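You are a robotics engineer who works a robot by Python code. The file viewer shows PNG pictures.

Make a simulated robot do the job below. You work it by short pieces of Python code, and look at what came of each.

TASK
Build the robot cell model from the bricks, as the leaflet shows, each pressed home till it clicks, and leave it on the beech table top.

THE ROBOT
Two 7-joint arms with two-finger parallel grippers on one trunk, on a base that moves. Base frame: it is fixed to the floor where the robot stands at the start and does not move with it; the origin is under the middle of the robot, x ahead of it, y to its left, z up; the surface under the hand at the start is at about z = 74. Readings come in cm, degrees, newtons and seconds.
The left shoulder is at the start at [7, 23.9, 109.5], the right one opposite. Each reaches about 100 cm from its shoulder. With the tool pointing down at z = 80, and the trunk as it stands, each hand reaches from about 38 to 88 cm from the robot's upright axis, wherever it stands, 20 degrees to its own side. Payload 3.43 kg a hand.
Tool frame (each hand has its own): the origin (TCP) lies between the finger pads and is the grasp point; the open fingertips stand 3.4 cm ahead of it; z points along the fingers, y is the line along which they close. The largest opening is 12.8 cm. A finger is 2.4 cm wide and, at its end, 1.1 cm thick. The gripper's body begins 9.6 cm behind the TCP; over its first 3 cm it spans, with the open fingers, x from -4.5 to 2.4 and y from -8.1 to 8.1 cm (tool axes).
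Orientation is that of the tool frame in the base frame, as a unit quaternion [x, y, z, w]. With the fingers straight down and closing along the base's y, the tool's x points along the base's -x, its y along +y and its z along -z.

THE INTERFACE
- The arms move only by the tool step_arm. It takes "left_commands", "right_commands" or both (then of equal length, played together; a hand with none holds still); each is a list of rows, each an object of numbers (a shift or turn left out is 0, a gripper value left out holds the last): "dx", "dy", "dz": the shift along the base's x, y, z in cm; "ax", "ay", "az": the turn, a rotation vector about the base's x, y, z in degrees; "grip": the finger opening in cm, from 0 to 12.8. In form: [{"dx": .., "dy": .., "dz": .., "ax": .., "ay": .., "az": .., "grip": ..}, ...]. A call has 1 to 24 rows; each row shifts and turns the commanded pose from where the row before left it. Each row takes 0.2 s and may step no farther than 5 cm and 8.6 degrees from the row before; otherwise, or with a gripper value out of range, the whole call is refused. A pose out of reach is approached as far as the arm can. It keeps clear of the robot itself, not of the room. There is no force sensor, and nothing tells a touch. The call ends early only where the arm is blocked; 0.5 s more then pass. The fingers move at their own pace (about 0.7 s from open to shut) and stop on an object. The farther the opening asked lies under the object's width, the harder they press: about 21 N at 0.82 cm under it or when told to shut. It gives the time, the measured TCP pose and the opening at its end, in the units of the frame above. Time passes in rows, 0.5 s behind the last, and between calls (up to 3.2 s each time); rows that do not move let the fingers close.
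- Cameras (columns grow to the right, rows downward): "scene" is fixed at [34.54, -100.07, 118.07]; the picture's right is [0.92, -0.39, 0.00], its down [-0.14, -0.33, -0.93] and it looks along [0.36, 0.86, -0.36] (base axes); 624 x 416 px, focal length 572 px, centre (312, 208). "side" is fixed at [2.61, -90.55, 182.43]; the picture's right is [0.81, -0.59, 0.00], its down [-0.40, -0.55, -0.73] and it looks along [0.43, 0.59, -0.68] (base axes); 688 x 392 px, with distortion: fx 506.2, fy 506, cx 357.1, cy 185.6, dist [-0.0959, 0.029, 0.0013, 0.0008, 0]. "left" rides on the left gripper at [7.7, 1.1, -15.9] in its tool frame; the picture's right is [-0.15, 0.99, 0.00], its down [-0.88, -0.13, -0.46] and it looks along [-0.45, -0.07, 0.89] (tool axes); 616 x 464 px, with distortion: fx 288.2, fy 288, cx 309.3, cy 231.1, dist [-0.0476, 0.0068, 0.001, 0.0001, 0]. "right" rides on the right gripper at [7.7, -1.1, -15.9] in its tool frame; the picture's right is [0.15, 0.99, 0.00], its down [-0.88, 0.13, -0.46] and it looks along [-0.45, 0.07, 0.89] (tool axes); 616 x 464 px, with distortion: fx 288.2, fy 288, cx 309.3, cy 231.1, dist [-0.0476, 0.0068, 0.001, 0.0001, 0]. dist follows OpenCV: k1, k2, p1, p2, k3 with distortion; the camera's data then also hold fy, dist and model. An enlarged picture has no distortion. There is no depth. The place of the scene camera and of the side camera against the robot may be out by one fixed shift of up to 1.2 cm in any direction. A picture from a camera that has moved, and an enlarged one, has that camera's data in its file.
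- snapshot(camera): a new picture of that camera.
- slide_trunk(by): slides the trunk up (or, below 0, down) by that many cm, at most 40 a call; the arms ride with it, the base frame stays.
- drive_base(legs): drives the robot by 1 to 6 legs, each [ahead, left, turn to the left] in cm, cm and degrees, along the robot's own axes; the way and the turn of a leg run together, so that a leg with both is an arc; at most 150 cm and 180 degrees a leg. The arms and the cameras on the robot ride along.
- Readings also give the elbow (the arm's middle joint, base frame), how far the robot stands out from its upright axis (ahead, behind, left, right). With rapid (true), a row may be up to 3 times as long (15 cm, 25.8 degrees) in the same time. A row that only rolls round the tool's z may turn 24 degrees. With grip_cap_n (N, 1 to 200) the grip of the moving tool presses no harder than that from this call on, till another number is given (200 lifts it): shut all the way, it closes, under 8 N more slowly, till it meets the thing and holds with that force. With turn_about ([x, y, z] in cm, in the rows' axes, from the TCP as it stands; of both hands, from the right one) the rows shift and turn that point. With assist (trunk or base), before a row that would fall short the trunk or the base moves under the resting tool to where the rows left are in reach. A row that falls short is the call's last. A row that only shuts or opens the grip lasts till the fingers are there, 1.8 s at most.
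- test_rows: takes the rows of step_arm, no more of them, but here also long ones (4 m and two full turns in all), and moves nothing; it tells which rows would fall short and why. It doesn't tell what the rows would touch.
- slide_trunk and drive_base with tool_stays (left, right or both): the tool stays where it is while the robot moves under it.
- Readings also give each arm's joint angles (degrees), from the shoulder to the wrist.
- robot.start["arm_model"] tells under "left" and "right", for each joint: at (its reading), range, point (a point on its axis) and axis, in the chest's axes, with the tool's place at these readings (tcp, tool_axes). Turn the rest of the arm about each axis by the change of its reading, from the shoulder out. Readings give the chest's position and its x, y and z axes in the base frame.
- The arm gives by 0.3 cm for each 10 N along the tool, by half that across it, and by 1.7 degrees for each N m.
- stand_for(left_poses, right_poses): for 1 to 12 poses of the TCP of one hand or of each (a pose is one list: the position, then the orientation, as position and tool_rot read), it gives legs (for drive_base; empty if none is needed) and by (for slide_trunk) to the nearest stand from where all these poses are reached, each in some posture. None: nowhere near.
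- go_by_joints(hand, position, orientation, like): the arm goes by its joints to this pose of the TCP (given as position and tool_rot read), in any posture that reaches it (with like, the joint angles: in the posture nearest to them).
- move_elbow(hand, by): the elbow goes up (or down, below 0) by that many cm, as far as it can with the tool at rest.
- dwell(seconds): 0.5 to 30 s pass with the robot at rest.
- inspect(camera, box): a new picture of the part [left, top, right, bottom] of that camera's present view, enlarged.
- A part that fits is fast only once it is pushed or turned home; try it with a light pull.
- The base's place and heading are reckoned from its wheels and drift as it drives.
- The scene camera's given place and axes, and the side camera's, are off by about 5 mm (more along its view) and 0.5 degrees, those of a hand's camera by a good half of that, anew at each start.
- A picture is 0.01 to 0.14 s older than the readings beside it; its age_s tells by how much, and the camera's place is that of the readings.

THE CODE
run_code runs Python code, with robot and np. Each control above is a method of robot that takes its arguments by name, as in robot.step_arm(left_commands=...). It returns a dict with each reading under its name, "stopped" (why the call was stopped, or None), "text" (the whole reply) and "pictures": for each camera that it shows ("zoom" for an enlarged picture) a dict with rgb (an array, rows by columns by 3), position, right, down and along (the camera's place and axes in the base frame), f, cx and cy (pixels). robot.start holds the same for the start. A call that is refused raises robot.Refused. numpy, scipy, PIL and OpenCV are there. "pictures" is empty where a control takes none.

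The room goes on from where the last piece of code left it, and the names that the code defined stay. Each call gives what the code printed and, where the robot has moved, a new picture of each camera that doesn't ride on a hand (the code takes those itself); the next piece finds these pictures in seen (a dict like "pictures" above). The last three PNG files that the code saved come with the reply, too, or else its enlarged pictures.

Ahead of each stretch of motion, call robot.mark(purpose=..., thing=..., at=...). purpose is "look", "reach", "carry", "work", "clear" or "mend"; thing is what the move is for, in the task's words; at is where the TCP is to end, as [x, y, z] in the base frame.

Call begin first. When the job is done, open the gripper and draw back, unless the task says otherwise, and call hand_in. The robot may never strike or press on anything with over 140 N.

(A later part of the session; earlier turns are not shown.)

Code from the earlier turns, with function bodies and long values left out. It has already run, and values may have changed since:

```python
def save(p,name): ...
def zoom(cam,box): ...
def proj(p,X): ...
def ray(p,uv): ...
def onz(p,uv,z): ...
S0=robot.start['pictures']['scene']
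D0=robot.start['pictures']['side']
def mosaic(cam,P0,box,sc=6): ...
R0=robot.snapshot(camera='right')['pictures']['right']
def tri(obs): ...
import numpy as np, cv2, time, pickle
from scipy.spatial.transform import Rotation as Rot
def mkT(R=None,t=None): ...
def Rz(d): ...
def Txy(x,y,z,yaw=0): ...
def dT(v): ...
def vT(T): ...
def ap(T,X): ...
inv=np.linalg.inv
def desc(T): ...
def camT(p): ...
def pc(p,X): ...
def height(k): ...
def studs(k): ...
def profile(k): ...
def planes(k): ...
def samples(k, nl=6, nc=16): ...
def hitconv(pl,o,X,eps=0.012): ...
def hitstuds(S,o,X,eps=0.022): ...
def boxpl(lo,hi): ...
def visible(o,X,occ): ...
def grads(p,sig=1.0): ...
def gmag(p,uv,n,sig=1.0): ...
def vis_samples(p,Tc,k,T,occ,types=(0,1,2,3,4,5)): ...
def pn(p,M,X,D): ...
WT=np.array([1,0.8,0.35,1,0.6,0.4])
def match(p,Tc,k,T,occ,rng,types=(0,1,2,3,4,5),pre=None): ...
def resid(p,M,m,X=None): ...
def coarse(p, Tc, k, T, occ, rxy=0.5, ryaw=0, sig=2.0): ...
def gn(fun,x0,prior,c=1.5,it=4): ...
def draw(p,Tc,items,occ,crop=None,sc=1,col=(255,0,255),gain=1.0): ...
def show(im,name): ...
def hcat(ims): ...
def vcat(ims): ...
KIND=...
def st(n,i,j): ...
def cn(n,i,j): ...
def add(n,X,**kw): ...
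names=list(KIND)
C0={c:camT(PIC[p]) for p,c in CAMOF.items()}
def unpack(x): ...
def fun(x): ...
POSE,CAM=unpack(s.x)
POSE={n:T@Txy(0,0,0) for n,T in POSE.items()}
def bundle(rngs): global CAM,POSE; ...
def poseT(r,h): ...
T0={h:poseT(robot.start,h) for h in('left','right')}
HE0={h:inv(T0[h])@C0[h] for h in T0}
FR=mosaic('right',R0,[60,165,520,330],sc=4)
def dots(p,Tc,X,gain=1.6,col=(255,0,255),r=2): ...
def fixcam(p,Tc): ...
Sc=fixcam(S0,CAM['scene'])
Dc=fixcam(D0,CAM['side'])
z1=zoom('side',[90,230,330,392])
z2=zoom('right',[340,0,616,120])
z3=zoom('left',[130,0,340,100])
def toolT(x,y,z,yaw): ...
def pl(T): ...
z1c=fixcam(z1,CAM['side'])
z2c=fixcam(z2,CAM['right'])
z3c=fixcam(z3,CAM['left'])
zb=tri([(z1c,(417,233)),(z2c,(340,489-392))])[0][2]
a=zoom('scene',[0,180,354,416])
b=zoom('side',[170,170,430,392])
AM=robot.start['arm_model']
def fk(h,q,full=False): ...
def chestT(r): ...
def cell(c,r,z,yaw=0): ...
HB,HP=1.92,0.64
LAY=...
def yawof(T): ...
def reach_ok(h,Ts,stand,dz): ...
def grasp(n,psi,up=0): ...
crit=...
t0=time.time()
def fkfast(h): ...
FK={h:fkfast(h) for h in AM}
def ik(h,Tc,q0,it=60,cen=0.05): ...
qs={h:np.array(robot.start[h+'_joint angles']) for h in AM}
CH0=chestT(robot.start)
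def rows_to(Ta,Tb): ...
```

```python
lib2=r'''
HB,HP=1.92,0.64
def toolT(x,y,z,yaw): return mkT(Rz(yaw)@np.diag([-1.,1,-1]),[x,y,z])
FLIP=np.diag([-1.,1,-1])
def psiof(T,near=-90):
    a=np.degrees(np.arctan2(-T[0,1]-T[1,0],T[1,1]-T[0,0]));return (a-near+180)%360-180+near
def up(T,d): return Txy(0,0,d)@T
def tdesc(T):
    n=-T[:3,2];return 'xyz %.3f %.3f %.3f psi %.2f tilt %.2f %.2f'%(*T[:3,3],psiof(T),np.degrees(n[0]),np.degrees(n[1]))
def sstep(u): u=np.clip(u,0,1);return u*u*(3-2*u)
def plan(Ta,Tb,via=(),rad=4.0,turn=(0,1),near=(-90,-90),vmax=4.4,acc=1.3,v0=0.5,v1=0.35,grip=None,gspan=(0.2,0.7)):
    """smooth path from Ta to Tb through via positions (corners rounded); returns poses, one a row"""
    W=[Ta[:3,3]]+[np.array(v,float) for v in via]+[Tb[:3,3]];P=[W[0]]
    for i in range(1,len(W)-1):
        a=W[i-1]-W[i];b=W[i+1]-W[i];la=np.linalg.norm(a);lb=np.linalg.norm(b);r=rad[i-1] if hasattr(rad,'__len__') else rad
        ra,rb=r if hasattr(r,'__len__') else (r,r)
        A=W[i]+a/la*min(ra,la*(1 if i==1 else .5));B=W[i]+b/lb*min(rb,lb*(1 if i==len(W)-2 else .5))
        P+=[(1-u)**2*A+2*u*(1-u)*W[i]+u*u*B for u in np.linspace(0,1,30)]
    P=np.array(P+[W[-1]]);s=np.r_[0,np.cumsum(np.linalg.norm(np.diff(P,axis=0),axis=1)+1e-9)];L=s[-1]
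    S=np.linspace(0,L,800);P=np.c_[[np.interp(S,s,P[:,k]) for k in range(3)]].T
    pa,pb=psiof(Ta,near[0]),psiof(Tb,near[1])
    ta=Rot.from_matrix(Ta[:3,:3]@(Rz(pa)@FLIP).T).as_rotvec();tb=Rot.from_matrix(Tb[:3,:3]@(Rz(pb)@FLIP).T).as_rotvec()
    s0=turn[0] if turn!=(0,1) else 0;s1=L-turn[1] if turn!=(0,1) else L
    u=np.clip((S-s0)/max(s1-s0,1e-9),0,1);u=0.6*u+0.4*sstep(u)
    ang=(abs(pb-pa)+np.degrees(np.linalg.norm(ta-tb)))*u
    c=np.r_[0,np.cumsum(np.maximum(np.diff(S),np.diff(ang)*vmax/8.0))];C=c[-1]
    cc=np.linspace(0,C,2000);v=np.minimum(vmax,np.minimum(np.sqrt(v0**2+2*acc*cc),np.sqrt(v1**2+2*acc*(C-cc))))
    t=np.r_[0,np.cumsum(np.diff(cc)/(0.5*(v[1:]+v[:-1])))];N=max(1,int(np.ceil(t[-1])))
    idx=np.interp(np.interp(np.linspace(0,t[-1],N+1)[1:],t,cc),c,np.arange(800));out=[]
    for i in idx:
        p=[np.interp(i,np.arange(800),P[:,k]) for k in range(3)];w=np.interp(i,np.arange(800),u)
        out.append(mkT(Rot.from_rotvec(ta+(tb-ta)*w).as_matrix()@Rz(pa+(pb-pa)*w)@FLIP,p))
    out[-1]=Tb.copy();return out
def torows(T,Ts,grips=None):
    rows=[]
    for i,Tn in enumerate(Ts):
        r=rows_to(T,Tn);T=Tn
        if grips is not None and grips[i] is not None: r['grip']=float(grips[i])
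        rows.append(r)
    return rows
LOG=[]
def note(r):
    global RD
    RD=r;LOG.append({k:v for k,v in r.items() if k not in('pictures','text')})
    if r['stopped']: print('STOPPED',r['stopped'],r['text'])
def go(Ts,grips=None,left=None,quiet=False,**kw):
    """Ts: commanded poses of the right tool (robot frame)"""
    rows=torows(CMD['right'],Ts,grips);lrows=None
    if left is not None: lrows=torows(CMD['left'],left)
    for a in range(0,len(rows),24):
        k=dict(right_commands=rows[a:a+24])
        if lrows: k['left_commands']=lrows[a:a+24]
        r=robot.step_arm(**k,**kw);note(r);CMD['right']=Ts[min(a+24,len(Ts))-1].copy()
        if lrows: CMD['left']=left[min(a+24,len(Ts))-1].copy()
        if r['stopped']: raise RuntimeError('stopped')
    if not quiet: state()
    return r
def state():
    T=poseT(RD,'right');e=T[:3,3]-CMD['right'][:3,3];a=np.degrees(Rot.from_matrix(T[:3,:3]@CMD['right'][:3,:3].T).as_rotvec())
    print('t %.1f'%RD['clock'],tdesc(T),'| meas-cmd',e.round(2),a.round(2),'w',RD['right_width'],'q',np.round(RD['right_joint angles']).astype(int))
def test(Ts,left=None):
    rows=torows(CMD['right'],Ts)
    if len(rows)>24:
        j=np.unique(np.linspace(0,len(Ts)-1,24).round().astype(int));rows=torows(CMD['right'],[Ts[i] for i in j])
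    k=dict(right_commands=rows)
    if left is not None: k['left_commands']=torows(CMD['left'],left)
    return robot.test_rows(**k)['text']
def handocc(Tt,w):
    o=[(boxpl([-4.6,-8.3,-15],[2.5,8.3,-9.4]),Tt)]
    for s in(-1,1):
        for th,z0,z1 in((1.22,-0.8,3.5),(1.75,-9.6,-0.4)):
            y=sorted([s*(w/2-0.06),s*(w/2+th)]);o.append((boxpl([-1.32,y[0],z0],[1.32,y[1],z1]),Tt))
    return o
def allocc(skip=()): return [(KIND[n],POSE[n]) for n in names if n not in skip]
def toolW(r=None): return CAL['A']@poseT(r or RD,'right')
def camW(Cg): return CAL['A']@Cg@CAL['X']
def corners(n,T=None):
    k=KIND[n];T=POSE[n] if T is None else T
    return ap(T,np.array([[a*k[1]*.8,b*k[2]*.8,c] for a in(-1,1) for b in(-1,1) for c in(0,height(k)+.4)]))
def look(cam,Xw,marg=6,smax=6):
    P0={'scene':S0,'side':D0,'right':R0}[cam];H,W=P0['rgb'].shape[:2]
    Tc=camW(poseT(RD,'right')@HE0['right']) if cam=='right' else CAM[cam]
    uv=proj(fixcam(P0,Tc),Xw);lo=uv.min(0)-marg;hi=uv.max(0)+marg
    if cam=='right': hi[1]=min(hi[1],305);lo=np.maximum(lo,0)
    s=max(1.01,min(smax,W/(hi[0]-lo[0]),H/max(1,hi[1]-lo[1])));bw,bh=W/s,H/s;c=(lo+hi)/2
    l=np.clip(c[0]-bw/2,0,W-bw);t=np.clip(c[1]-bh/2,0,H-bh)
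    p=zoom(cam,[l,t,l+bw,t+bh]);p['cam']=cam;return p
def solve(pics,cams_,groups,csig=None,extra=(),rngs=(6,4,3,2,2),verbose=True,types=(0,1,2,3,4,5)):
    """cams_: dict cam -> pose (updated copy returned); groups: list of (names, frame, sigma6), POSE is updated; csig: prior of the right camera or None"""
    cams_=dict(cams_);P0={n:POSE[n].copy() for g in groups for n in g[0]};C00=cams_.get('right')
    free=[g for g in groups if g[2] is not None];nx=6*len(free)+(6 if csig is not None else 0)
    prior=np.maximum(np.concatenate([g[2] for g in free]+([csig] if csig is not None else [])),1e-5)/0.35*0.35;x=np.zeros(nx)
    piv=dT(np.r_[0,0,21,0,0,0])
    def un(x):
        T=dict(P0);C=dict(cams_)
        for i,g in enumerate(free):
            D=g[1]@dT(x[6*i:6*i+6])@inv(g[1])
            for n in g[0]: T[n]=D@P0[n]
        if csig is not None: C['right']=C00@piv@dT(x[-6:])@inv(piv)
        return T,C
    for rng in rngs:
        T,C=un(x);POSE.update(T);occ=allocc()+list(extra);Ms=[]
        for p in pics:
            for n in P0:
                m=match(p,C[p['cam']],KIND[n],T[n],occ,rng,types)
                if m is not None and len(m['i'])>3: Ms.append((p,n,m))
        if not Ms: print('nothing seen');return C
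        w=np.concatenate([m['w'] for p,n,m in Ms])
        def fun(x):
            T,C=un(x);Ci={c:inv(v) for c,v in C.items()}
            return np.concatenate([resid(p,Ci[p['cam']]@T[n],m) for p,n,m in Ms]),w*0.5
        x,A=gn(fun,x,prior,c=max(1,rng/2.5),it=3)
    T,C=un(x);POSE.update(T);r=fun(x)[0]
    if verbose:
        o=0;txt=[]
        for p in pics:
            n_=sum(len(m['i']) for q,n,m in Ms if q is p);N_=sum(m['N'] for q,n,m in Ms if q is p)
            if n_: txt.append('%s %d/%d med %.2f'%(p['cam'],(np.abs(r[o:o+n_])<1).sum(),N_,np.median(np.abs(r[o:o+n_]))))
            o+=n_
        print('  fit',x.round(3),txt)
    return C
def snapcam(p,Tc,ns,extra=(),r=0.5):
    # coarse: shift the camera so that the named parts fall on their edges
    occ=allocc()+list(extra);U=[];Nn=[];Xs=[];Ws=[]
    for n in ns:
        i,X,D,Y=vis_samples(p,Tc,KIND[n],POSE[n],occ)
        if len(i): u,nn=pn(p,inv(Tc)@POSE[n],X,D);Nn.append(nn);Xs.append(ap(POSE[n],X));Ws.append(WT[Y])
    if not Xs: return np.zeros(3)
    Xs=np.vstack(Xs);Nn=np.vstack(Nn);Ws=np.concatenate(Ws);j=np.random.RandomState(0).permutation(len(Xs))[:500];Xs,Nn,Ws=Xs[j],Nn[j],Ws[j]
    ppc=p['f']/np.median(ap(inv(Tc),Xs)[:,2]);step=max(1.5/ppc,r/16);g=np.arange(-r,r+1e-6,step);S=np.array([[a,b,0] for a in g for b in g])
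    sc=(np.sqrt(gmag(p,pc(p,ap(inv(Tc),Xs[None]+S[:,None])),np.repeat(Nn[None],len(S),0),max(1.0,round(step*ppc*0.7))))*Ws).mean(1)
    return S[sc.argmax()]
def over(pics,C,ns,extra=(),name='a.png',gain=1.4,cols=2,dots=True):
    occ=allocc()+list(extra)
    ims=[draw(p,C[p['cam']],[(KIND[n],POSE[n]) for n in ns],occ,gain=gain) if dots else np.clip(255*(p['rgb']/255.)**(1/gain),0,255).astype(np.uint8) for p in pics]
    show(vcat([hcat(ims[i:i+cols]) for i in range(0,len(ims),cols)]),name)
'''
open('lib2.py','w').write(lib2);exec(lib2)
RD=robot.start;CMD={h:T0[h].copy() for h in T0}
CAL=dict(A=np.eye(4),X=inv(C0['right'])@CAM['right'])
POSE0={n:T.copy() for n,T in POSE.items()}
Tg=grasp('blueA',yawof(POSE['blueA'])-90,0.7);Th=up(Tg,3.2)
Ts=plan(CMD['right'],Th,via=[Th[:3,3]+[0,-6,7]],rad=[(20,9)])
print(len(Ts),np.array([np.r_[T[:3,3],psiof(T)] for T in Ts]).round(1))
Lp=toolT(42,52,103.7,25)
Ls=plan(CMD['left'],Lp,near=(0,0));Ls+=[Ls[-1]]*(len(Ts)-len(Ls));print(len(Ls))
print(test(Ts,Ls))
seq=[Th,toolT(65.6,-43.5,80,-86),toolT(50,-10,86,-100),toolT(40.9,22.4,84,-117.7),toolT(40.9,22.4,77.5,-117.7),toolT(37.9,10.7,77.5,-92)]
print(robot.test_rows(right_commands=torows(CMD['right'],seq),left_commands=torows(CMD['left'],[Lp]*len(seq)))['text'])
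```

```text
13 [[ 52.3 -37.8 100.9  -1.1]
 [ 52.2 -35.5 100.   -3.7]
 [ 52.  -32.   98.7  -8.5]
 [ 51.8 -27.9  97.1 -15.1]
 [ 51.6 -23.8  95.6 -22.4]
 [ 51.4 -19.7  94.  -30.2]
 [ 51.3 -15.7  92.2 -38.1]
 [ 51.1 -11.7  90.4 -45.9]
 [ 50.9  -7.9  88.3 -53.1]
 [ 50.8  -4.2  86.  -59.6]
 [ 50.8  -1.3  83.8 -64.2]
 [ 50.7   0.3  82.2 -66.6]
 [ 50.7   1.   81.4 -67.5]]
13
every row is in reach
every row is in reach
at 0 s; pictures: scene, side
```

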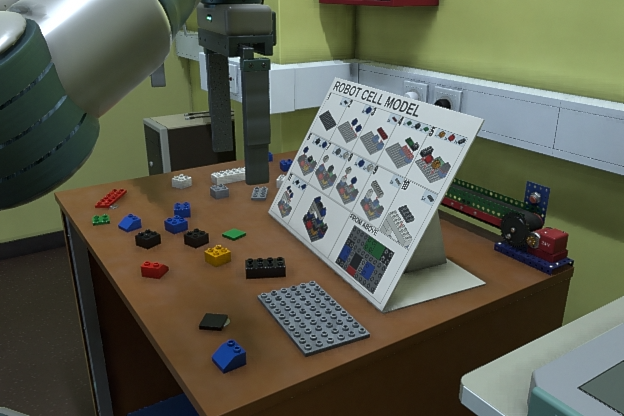

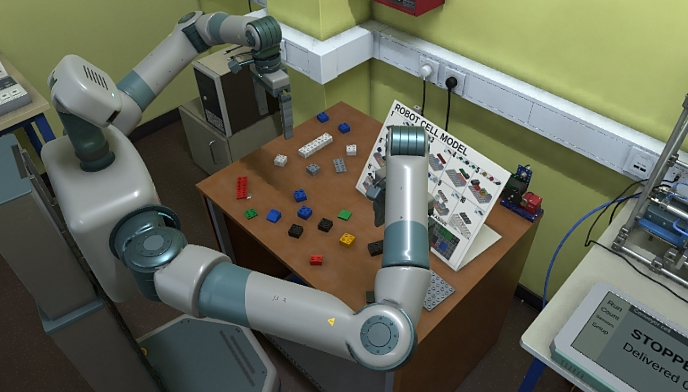

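```python
robot.mark(purpose='reach',thing='blue 2x2 brick (step 2)',at=[float(v) for v in Tg[:3,3]])
N=len(Ts);go(Ts,grips=list(12.8+(4.8-12.8)*sstep(np.arange(1,N+1)/(N-3))),left=Ls)
print(RD['text'])
ex=handocc(toolW(),RD['right_width'])
pa=look('right',corners('blueA'),marg=75);pb=look('right',corners('blueA'),marg=25);ps=look('scene',np.vstack([corners('blueA'),corners('blueA')+[0,0,5]]))
Cg=camT(pa);C=dict(scene=CAM['scene'],right=camW(Cg))
print(vT(inv(HE0['right'])@inv(poseT(RD,'right'))@Cg))
over([pa,pb,ps],C,names,ex)
```

```text
t 3.9 xyz 50.850 1.230 81.640 psi -67.57 tilt 0.25 -0.03 | meas-cmd [0.11 0.26 0.19] [ 0.03  0.25 -0.04] w 4.84 q [ 84  16 -89 109 -96  91 -20]
clock: 3.9
left_position: [41.98, 52.2, 103.89]
left_tool_rot: [-0.216, 0.976, 0.0, 0.001]
left_width: 12.79
left_joint angles: [107.0, 83.2, -78.0, 113.7, -75.9, 115.1, -121.2]
left_elbow: [14.8, 66.11, 112.45]
right_position: [50.85, 1.23, 81.64]
right_tool_rot: [0.556, 0.831, -0.001, -0.002]
right_width: 4.84
right_joint angles: [83.8, 16.1, -89.1, 108.8, -95.9, 91.1, -20.0]
right_elbow: [48.85, -32.66, 105.29]
left joints allow a turn about the tool's z of: [50.0, -290.0]
right joints allow a turn about the tool's z of: [190.0, -150.0]
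trunk travel left (down, up): [-57.5, 36.5]
robot x, y, heading: [0.35, -0.4, 0.1]
stands out: [57.8, 29.9, 73.6, 38.2]
chest position: [0.35, 0.16, 109.58]
chest axes: [[1.0, 0.0, -0.0034], [-0.0001, 1.0, -0.0019], [0.0034, 0.0019, 1.0]]
[ 0.336 -0.036  0.134  0.033  0.061 -0.092]
at 4 s; pictures: scene, side, a.png
```

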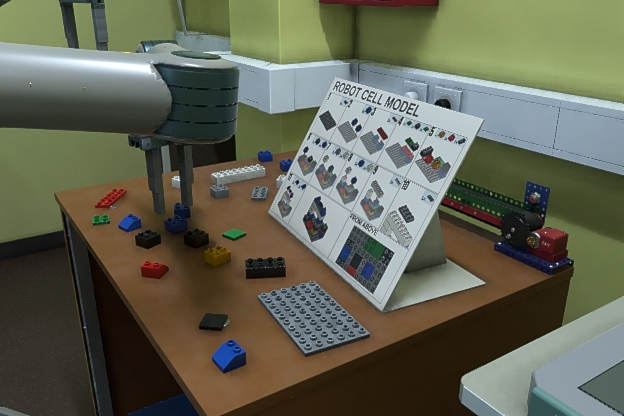

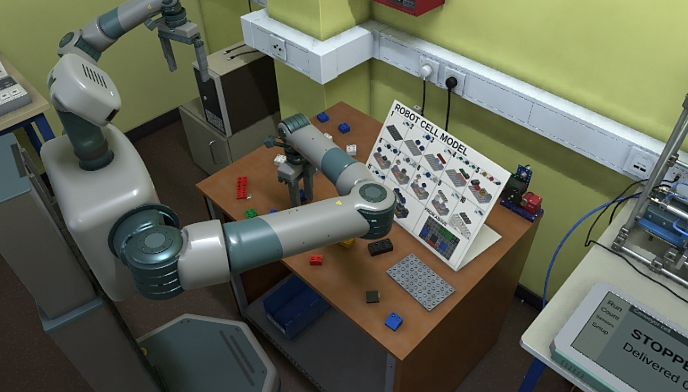

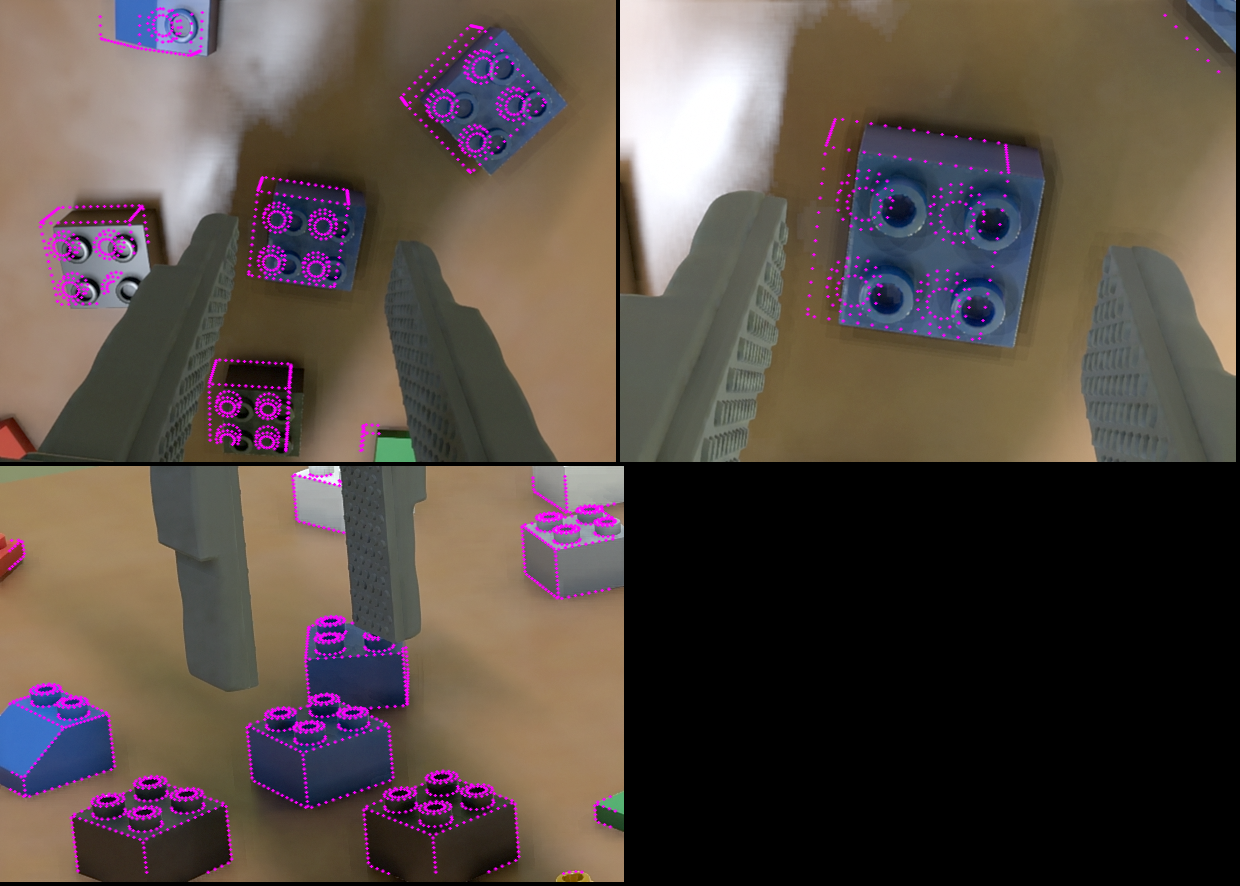

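```python
def locate(pics,Cg,ns,ex,r=0.8,sig=(.5,.5,.5,1,1,1)):
    Cw=camW(Cg);d=snapcam(pics[0],Cw,ns,ex,r=r);Cw=Txy(*(-d))@Cw
    C=solve(pics,dict(scene=CAM['scene'],right=Cw),[(ns,np.eye(4),None)],csig=np.array(sig,float),extra=ex,rngs=(8,6,4,3,2,2))
    return C
pw=look('right',np.vstack([corners(n) for n in('blueB','greenP','blackB','greenT')]),marg=10)
near=['blueA','blueB','blackA','blackB','blueS1','greenP','greenT','redS']
C=locate([pa,pb,pw],Cg,near,ex)
print('cam err',vT(inv(Cg)@C['right']),C['right'][:3,3]-Cg[:3,3])
print('given HE now',inv(poseT(RD,'right'))@Cg)
print('true cam in read tool',inv(poseT(RD,'right'))@C['right'])
print('true cam in cmd tool',inv(CMD['right'])@C['right'])
print('start: true cam in read tool',inv(T0['right'])@CAM['right'])
print('FK',tdesc(chestT(RD)@FK['right'](np.array(RD['right_joint angles']))[0]),'| start',tdesc(chestT(robot.start)@FK['right'](qs['right'])[0]))
p2=robot.snapshot(camera='right')['pictures']['right'];print(p2['position'],pa['position'],pw['position'])
over([pw,pb],C,names,ex)
HOV1=dict(pics=[pa,pb,pw,ps],C=C,Cg=Cg,RD=RD,cmd=CMD['right'].copy())
```

```text
fit [-0.006 -0.158  0.301 -0.112  0.286  0.118] ['right 970/1138 med 0.34', 'right 200/261 med 0.43', 'right 1071/1300 med 0.35']
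cam err [-0.202 -0.21   0.149  0.331  0.221 -0.171] [-0.235 -0.002 -0.227]
given HE now [[  0.147  -0.88   -0.452   7.601]
 [  0.989   0.131   0.067  -0.963]
 [ -0.     -0.457   0.889 -15.91 ]
 [  0.      0.      0.      1.   ]]
true cam in read tool [[  0.151  -0.882  -0.446   7.689]
 [  0.988   0.134   0.07   -1.18 ]
 [ -0.002  -0.452   0.892 -15.681]
 [  0.      0.      0.      1.   ]]
true cam in cmd tool [[  0.151  -0.883  -0.445   7.851]
 [  0.989   0.135   0.067  -0.918]
 [  0.001  -0.449   0.893 -15.894]
 [  0.      0.      0.      1.   ]]
start: true cam in read tool [[  0.149  -0.882  -0.446   7.73 ]
 [  0.989   0.134   0.064  -0.806]
 [  0.003  -0.451   0.893 -16.176]
 [  0.      0.      0.      1.   ]]
FK xyz 50.469 1.279 81.879 psi -67.40 tilt -0.02 0.13 | start xyz 52.018 -38.662 101.515 psi 0.02 tilt -0.18 0.02
[47.13  7.88 97.57] [47.13  7.88 97.57] [47.13  7.88 97.57]
at 4 s; pictures: a.png
```

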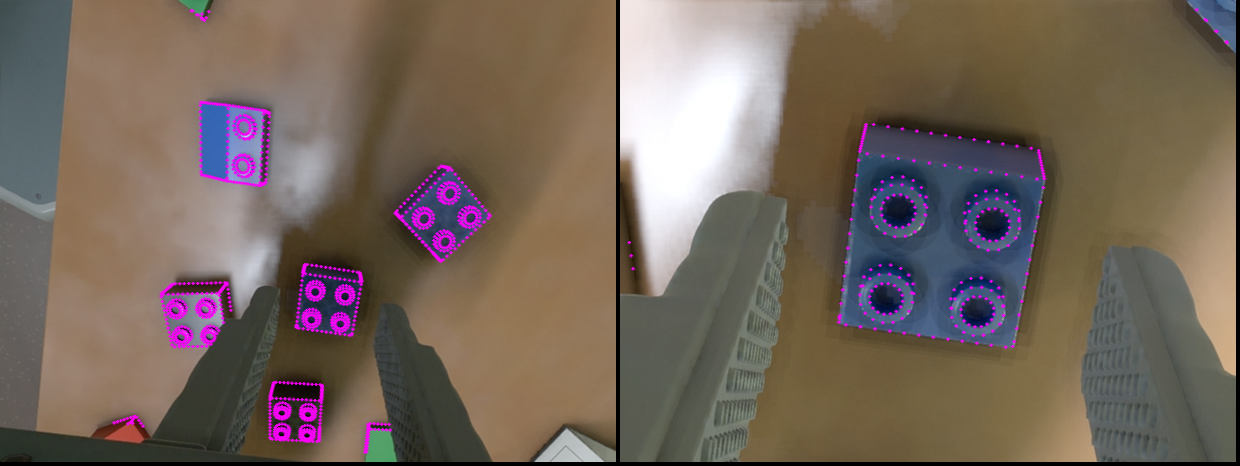

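```python
Rm=Rot.from_matrix([(inv(poseT(RD,'right'))@C['right'])[:3,:3],(inv(T0['right'])@CAM['right'])[:3,:3]]).mean().as_matrix()
HE=mkT(Rm,[7.7,-1.05,-15.9])
def fpts(w,zs=np.arange(3.4,-1,-0.2)):
    X=[[x,s*(w/2),z] for x in(-1.2,1.2) for s in(-1,1) for z in zs]
    X+=[[x,s*(w/2+y),3.4] for x in np.arange(-1.2,1.21,.2) for s in(-1,1) for y in(0,1.1)]+[[x,s*(w/2+y),3.4] for x in(-1.2,1.2) for s in(-1,1) for y in np.arange(0,1.11,.22)]
    return np.array(X)
def fshow(p,Tc,Tt,w,sc=2):
    im=cv2.resize(np.clip(255*(p['rgb']/255.)**(1/1.3),0,255).astype(np.uint8),None,fx=sc,fy=sc,interpolation=cv2.INTER_CUBIC)
    for u in (pc(p,ap(inv(Tc)@Tt,fpts(w)))+.5)*sc-.5: cv2.circle(im,(int(u[0]*16),int(u[1]*16)),24,(255,0,255),-1,cv2.LINE_AA,4)
    return im
Tt=C['right']@inv(HE);print(tdesc(Tt))
show(fshow(pb,C['right'],Tt,4.8)[250:],'a.png');show(fshow(ps,CAM['scene'],Tt,4.8)[:600,200:1000],'b.png')
show(fshow(FR,CAM['right'],CAM['right']@inv(HE),12.8,1),'c.png')
```

```text
xyz 50.784 1.188 81.427 psi -67.50 tilt 0.10 -0.08
at 4 s; pictures: a.png, b.png, c.png
```

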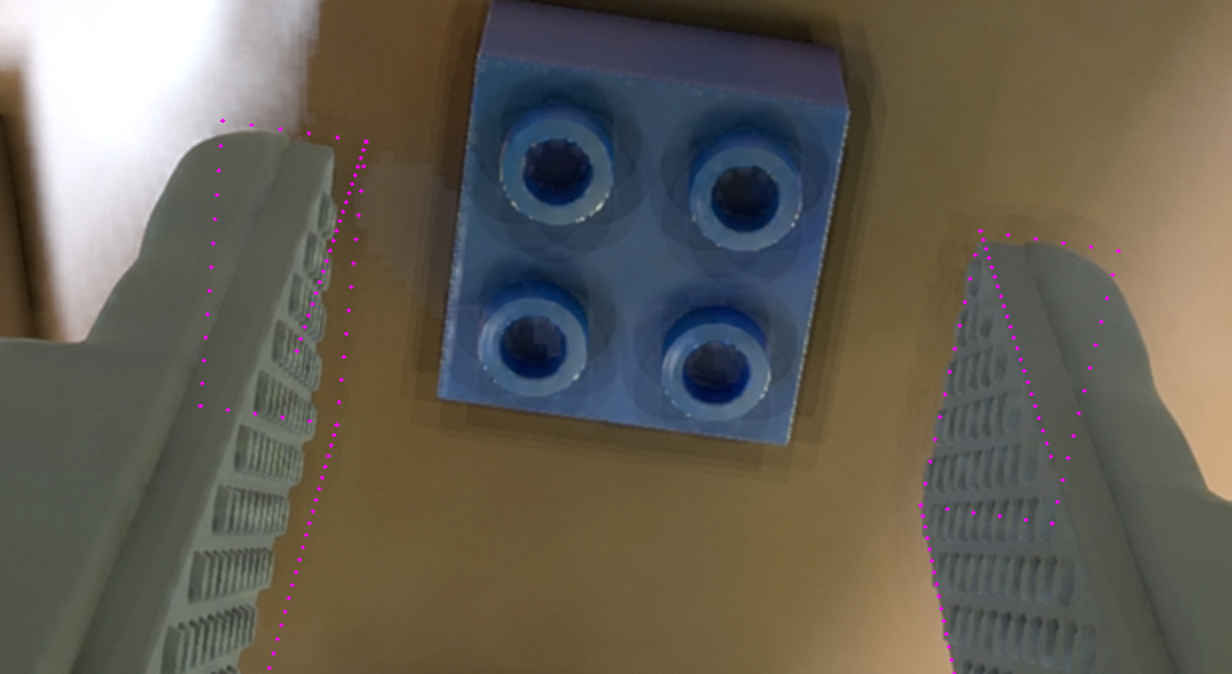

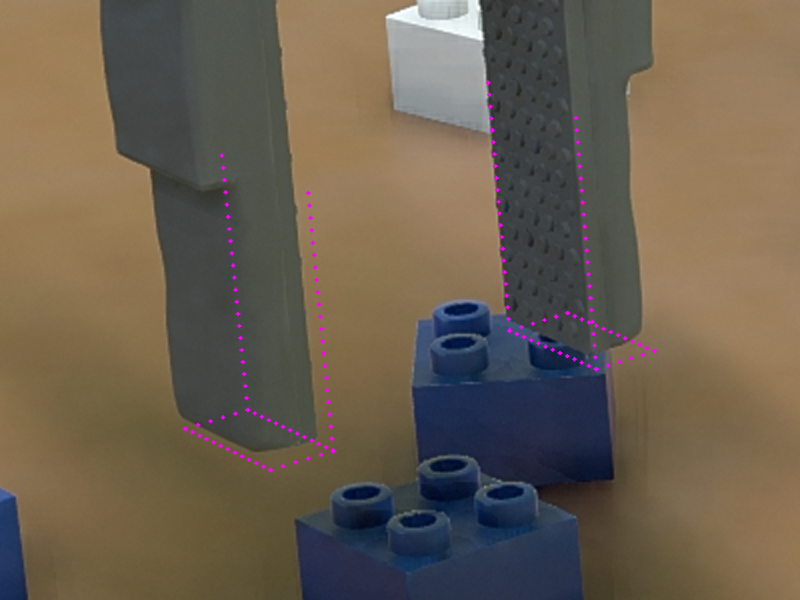

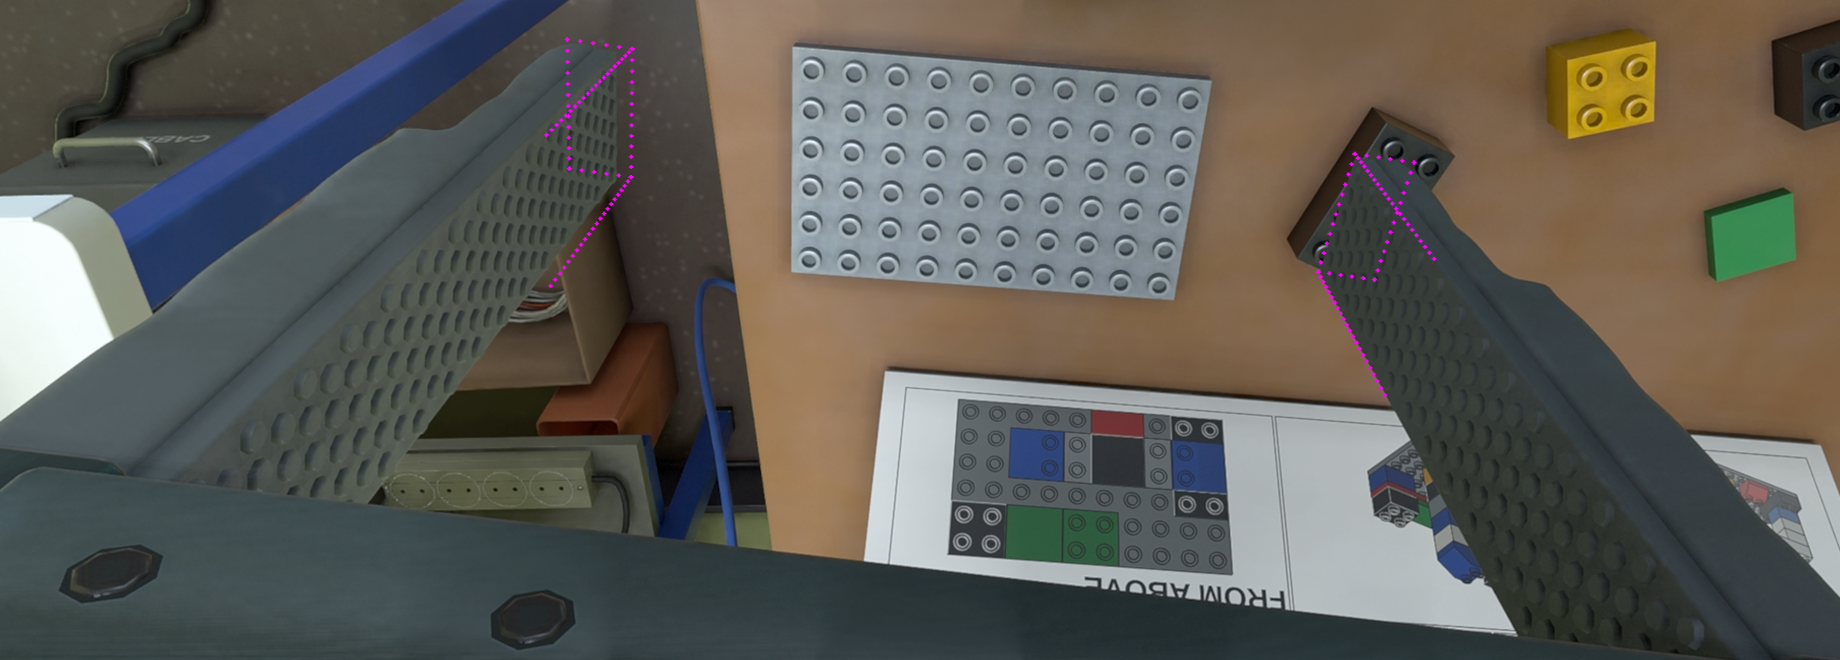

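```python
HE=mkT(Rm,[7.7,-0.95,-15.82])
def setW(Cw):
    global TW,OFF
    TW=Cw@inv(HE);OFF=CMD['right']@inv(TW)
    print('  tool in W',tdesc(TW),'| cmd-W',(CMD['right'][:3,3]-TW[:3,3]).round(3),vT(OFF)[3:].round(2),'| read-W',(np.array(RD['right_position'])-TW[:3,3]).round(2))
setW(C['right'])
def graspW(n,psi,tip,dx=0):
    T=POSE[n];k=round((psi-yawof(T))/90)*90
    return T@Txy(0,0,0,k)@mkT(FLIP,[-dx,0,tip+3.4])
Tg=graspW('blueA',-67,0.78)
Ts=plan(CMD['right'],OFF@Tg);print(len(Ts))
go(Ts+[Ts[-1]],grips=[None]*len(Ts)+[2.0])
def toolW(r=None): return inv(OFF)@CMD['right']
def camnow(): return toolW()@HE
def look(cam,Xw,marg=6,smax=6):
    P0={'scene':S0,'side':D0,'right':R0}[cam];H,W=P0['rgb'].shape[:2]
    Tc=camnow() if cam=='right' else CAM[cam]
    uv=proj(fixcam(P0,Tc),Xw);lo=uv.min(0)-marg;hi=uv.max(0)+marg
    if cam=='right': hi[1]=min(hi[1],305);lo=np.maximum(lo,0)
    s=max(1.01,min(smax,W/(hi[0]-lo[0]),H/max(1,hi[1]-lo[1])));bw,bh=W/s,H/s;c=(lo+hi)/2
    l=np.clip(c[0]-bw/2,0,W-bw);t=np.clip(c[1]-bh/2,0,H-bh)
    p=zoom(cam,[l,t,l+bw,t+bh]);p['cam']=cam;return p
def locate(pics,ns,r=0.6,sig=(.5,.5,.5,.5,.5,.5),ex=None):
    Cw=camnow();ex=handocc(toolW(),RD['right_width']+0.1) if ex is None else ex;d=snapcam(pics[0],Cw,ns,ex,r=r);Cw=Txy(*(-d))@Cw
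    ex=[(k,Txy(*(-d))@T) for k,T in ex]
    C=solve(pics,dict(scene=CAM['scene'],right=Cw),[(ns,np.eye(4),None)],csig=np.array(sig,float),extra=ex,rngs=(6,4,3,2,2))
    setW(C['right']);return C
pw=look('right',np.vstack([corners(n) for n in('blueB','blueS1','blackB','blackA')]),marg=5);pb=look('right',corners('blueA'));ps=look('scene',corners('blueA'))
C=locate([pw],[n for n in near if n!='blueA'])
ex=handocc(TW,RD['right_width']+0.1)
solve([pb,ps],C,[(['blueA'],POSE['blueA'],np.array([.3,.3,.2,2,2,3]))],extra=ex,rngs=(10,6,4,3,2))
print(desc(POSE['blueA']),'in hand',vT(inv(TW)@POSE['blueA']@Txy(0,0,0,-90)@mkT(FLIP)))
over([pw,pb,ps],C,names,ex)
```

```text
tool in W xyz 50.692 1.150 81.507 psi -67.50 tilt 0.10 -0.08 | cmd-W [ 0.052 -0.175 -0.059] [-0.08 -0.1  -0.03] | read-W [0.16 0.08 0.13]
3
t 5.4 xyz 50.860 0.980 78.200 psi -67.57 tilt 0.00 0.41 | meas-cmd [0.06 0.19 0.03] [-0.33  0.1  -0.02] w 3.07 q [ 81  16 -91 108 -99  89 -20]
  fit [-0.03  -0.015  0.048 -0.268 -0.157 -0.098] ['right 690/830 med 0.33']
  tool in W xyz 50.772 0.908 78.171 psi -67.51 tilt 0.02 0.32 | cmd-W [ 0.028 -0.113 -0.001] [ 0.24 -0.12 -0.04] | read-W [0.09 0.07 0.03]
  fit [-0.044 -0.018  0.009 -0.015  0.371  0.187] ['right 182/230 med 0.37', 'scene 153/177 med 0.33']
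xyz 50.710 0.941 74.057 yaw 22.66 tilt(nx,ny) 0.34 0.16 in hand [ 0.076 -0.034  4.113  0.229  0.278 -0.171]
at 5 s; pictures: scene, side, a.png
```

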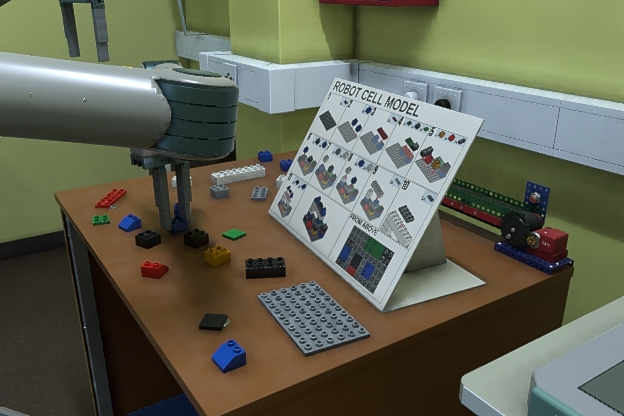

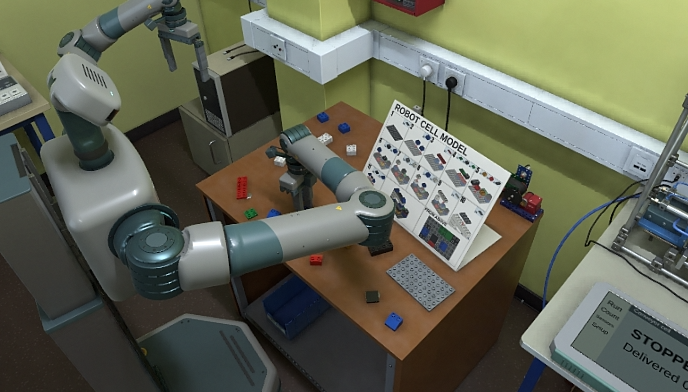

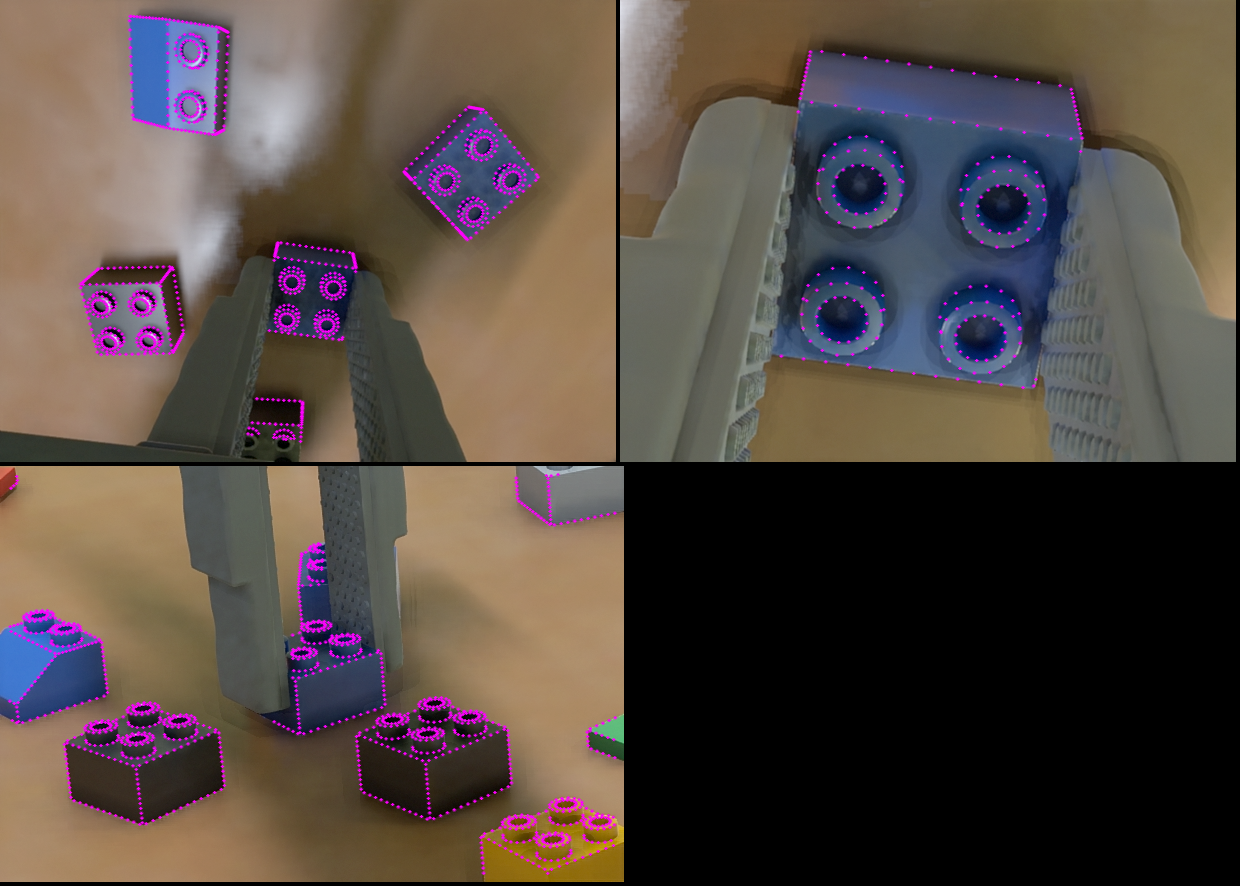

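```python
PLACED=['base']
def target(n): return POSE['base']@LAY[n]
def setheld(n,psi):
    """choose the part's symmetry so that the tool ends near psi; keep its pose in the hand"""
    global INH,HELD
    k=KIND[n];sy=[0] if k[0]=='slope' else([0,90,180,270] if k[1]==k[2] else [0,180])
    best=min(sy,key=lambda s:abs(psiof(target(n)@inv(inv(toolW())@POSE[n]@Txy(0,0,0,s)),psi)-psi))
    POSE[n]=POSE[n]@Txy(0,0,0,best);INH=inv(toolW())@POSE[n];HELD=n
    print('  held',n,'tool psi at target %.1f'%psiof(target(n)@inv(INH),psi))
def measure(n,ctx=None,fixbase=True,draw_=True,r=0.6,wide=None):
    """camera from the model, then the model from the scene camera, then the held part"""
    global INH,PICS,CC
    Tt=toolW();POSE[n]=Tt@INH
    allc=np.vstack([corners(m) for m in PLACED]) if wide is None else wide
    pw=look('right',allc,marg=4);pb=look('right',np.vstack([corners(n),corners(n,target(n))]),marg=4)
    ps=look('scene',np.vstack([corners(m) for m in PLACED]+[corners(n)]),marg=3,smax=5);ps2=look('scene',np.vstack([corners(n),corners(n,target(n))]))
    ex=handocc(Tt,RD['right_width']+0.1);B0=POSE['base'].copy()
    d=snapcam(ps,CAM['scene'],PLACED,ex,r=0.3)
    for m in PLACED: POSE[m]=Txy(*d)@POSE[m]
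    solve([ps,ps2],dict(scene=CAM['scene']),[(PLACED,POSE['base'],np.array([.3,.3,0,0,0,2]))],extra=ex,rngs=(4,3,2))
    print('  base moved',vT(inv(B0)@POSE['base']).round(3))
    CC=locate([pw,pb],PLACED,r=r);POSE[n]=TW@INH;ex=handocc(TW,RD['right_width']+0.1)
    solve([pb,ps2],CC,[([n],POSE[n],np.array([.1,.1,.1,1,1,1]))],extra=ex,rngs=(8,5,3,2,2))
    INH=inv(TW)@POSE[n];PICS=[pw,pb,ps,ps2]
    e=vT(inv(target(n))@POSE[n]);e[:3]=LAY[n][:3,:3]@e[:3];e[3:]=LAY[n][:3,:3]@e[3:]
    print('  part vs target (plate axes)',e.round(3))
    if draw_: over(PICS,CC,PLACED+[n],ex)
    return e
def carry(n,hover,zc,psi0,psi1,via=None,off=None,lift=2.6):
    global OFF
    Tw=up(target(n),0.41+hover)@inv(INH);off=np.zeros(3) if off is None else np.array(off,float)
    Tb=Txy(*off)@Tw;Ta=CMD['right'];a=Ta[:3,3];b=Tb[:3,3]
    za=max(zc,a[2]+lift+2);v=[np.r_[a[:2],za]]+([np.r_[q,max(za,zc)] for q in via] if via else [])+[np.r_[b[:2],max(zc,b[2]+2.5)]]
    rad=[(za-a[2]-1.0,7)]+[12]*(len(v)-2)+[(7,v[-1][2]-b[2]-0.5)]
    Ts=plan(Ta,Tb,via=v,rad=rad,turn=(2.0,1.5),near=(psi0,psi1))
    t=test(Ts)
    if 'every row' not in t: print(t);raise RuntimeError('reach')
    robot.mark(purpose='carry',thing=WORDS[n],at=[float(v) for v in (Txy(*off)@target(n)@inv(INH))[:3,3]])
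    go(Ts);OFF=Txy(*off)
WORDS=dict(blueA='blue 2x2 brick',blueB='blue 2x2 brick',blueC='blue 2x2 brick',blueD='blue 2x2 brick',redP='red 2x6 plate',greenP='green 2x2 plate',greenT='green 2x2 tile',blackA='black 2x2 brick',blackB='black 2x2 brick',
 yellow='yellow 2x2 brick',redS='red slope brick',black4='black 2x4 brick',grey='grey 2x2 brick',whiteA='white 2x2 brick',whiteB='white 2x2 brick',white8='white 2x8 brick',greyP='grey 2x4 plate',blackT='black 2x2 tile',blueS1='blue slope brick',blueS2='blue slope brick')
setheld('blueA',-86)
carry('blueA',0.8,83.5,-67,-86)
e=measure('blueA')
```

```text
held blueA tool psi at target -86.4
t 9.0 xyz 65.690 -43.660 80.020 psi -86.27 tilt -0.27 0.72 | meas-cmd [-0.   -0.13  0.01] [-0.46 -0.02  0.13] w 3.07 q [ 82  54 -87  84 -95  86 -65]
  fit [ 0.005  0.006  0.     0.    -0.    -0.009] ['scene 2290/2403 med 0.23', 'scene 1172/1240 med 0.22']
  base moved [ 0.002  0.004  0.     0.    -0.    -0.009]
  fit [-0.017 -0.077  0.137 -0.124 -0.284 -0.268] ['right 1565/1989 med 0.44', 'right 66/94 med 0.63']
  tool in W xyz 65.671 -43.686 79.853 psi -86.30 tilt 0.09 0.46 | cmd-W [0.021 0.16  0.159] [ 0.2  -0.34 -0.11] | read-W [0.02 0.03 0.17]
  fit [-0.005  0.017  0.031  0.077 -0.154  0.017] ['right 165/234 med 0.56', 'scene 149/179 med 0.44']
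  part vs target (plate axes) [-0.062 -0.157  1.082 -0.101  0.198  0.133]
at 9 s; pictures: scene, side, a.png
```

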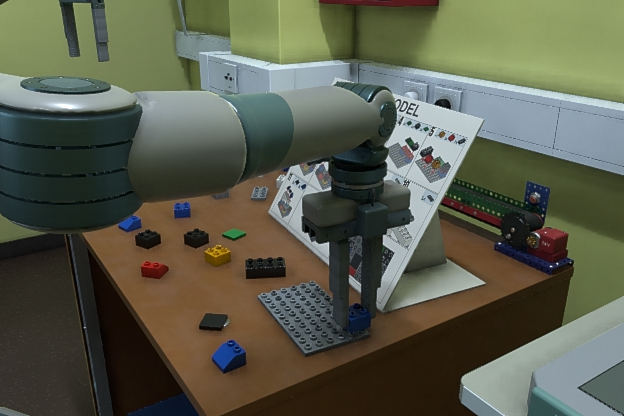

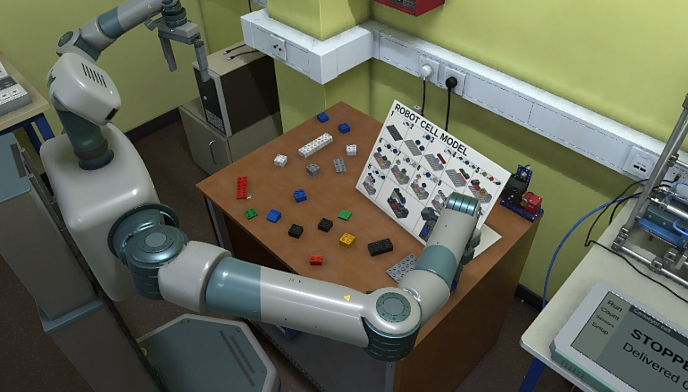

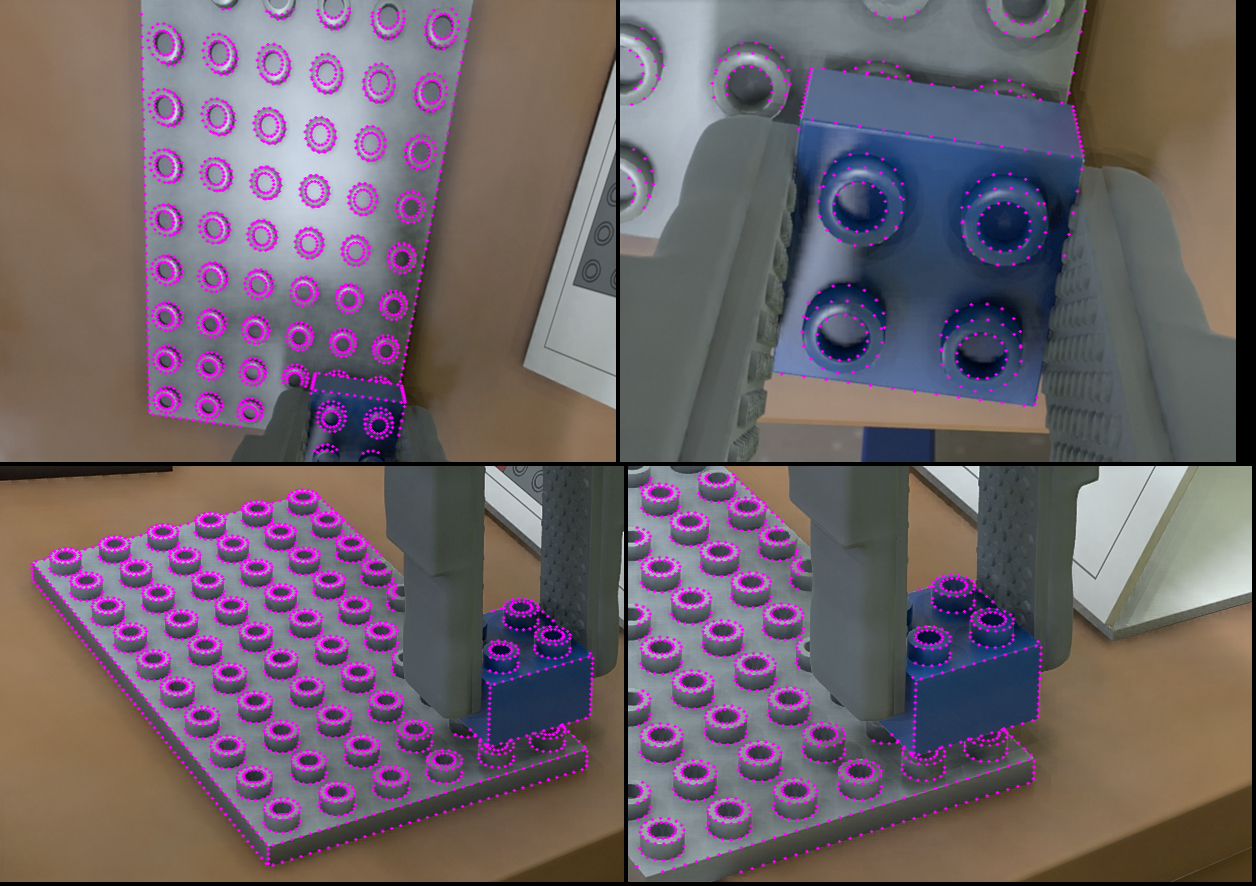

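```python
def align(n,h,rot=1.0,nrow=2):
    """bring the held part to height h over its seat"""
    Tw=up(target(n),h)@inv(INH)
    if rot!=1.0:
        Pn=POSE[n];Pd=up(target(n),h);a=Rot.from_matrix(Pd[:3,:3]@Pn[:3,:3].T).as_rotvec()*rot
        Tw=mkT(Rot.from_rotvec(a).as_matrix()@Pn[:3,:3],Pd[:3,3])@inv(INH)
    Tb=OFF@Tw;dz=CMD['right'][2,3]-Tb[2,3]
    go([up(Tb,dz*0.35),Tb] if nrow==2 else [Tb])
align('blueA',0.52)
e=measure('blueA')
```

```text
t 9.9 xyz 65.800 -43.350 79.610 psi -86.76 tilt -0.49 0.15 | meas-cmd [0.07 0.02 0.16] [ 0.   -0.05 -0.22] w 3.07 q [ 82  54 -87  84 -95  86 -64]
  fit [ 0.001  0.001  0.     0.    -0.    -0.004] ['scene 2241/2294 med 0.23', 'scene 1087/1104 med 0.20']
  base moved [-0.    -0.     0.     0.    -0.    -0.004]
  fit [-0.026  0.063 -0.068  0.307 -0.16   0.334] ['right 1559/1979 med 0.44', 'right 56/73 med 0.55']
  tool in W xyz 65.700 -43.477 79.390 psi -86.80 tilt -0.04 0.05 | cmd-W [0.034 0.106 0.061] [-0.1  -0.4   0.26] | read-W [0.1  0.13 0.22]
  fit [0.003 0.004 0.002 0.103 0.065 0.036] ['right 157/230 med 0.52', 'scene 144/175 med 0.45']
  part vs target (plate axes) [-0.004  0.082  0.621  0.408  0.1   -0.33 ]
at 10 s; pictures: scene, side, a.png
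```

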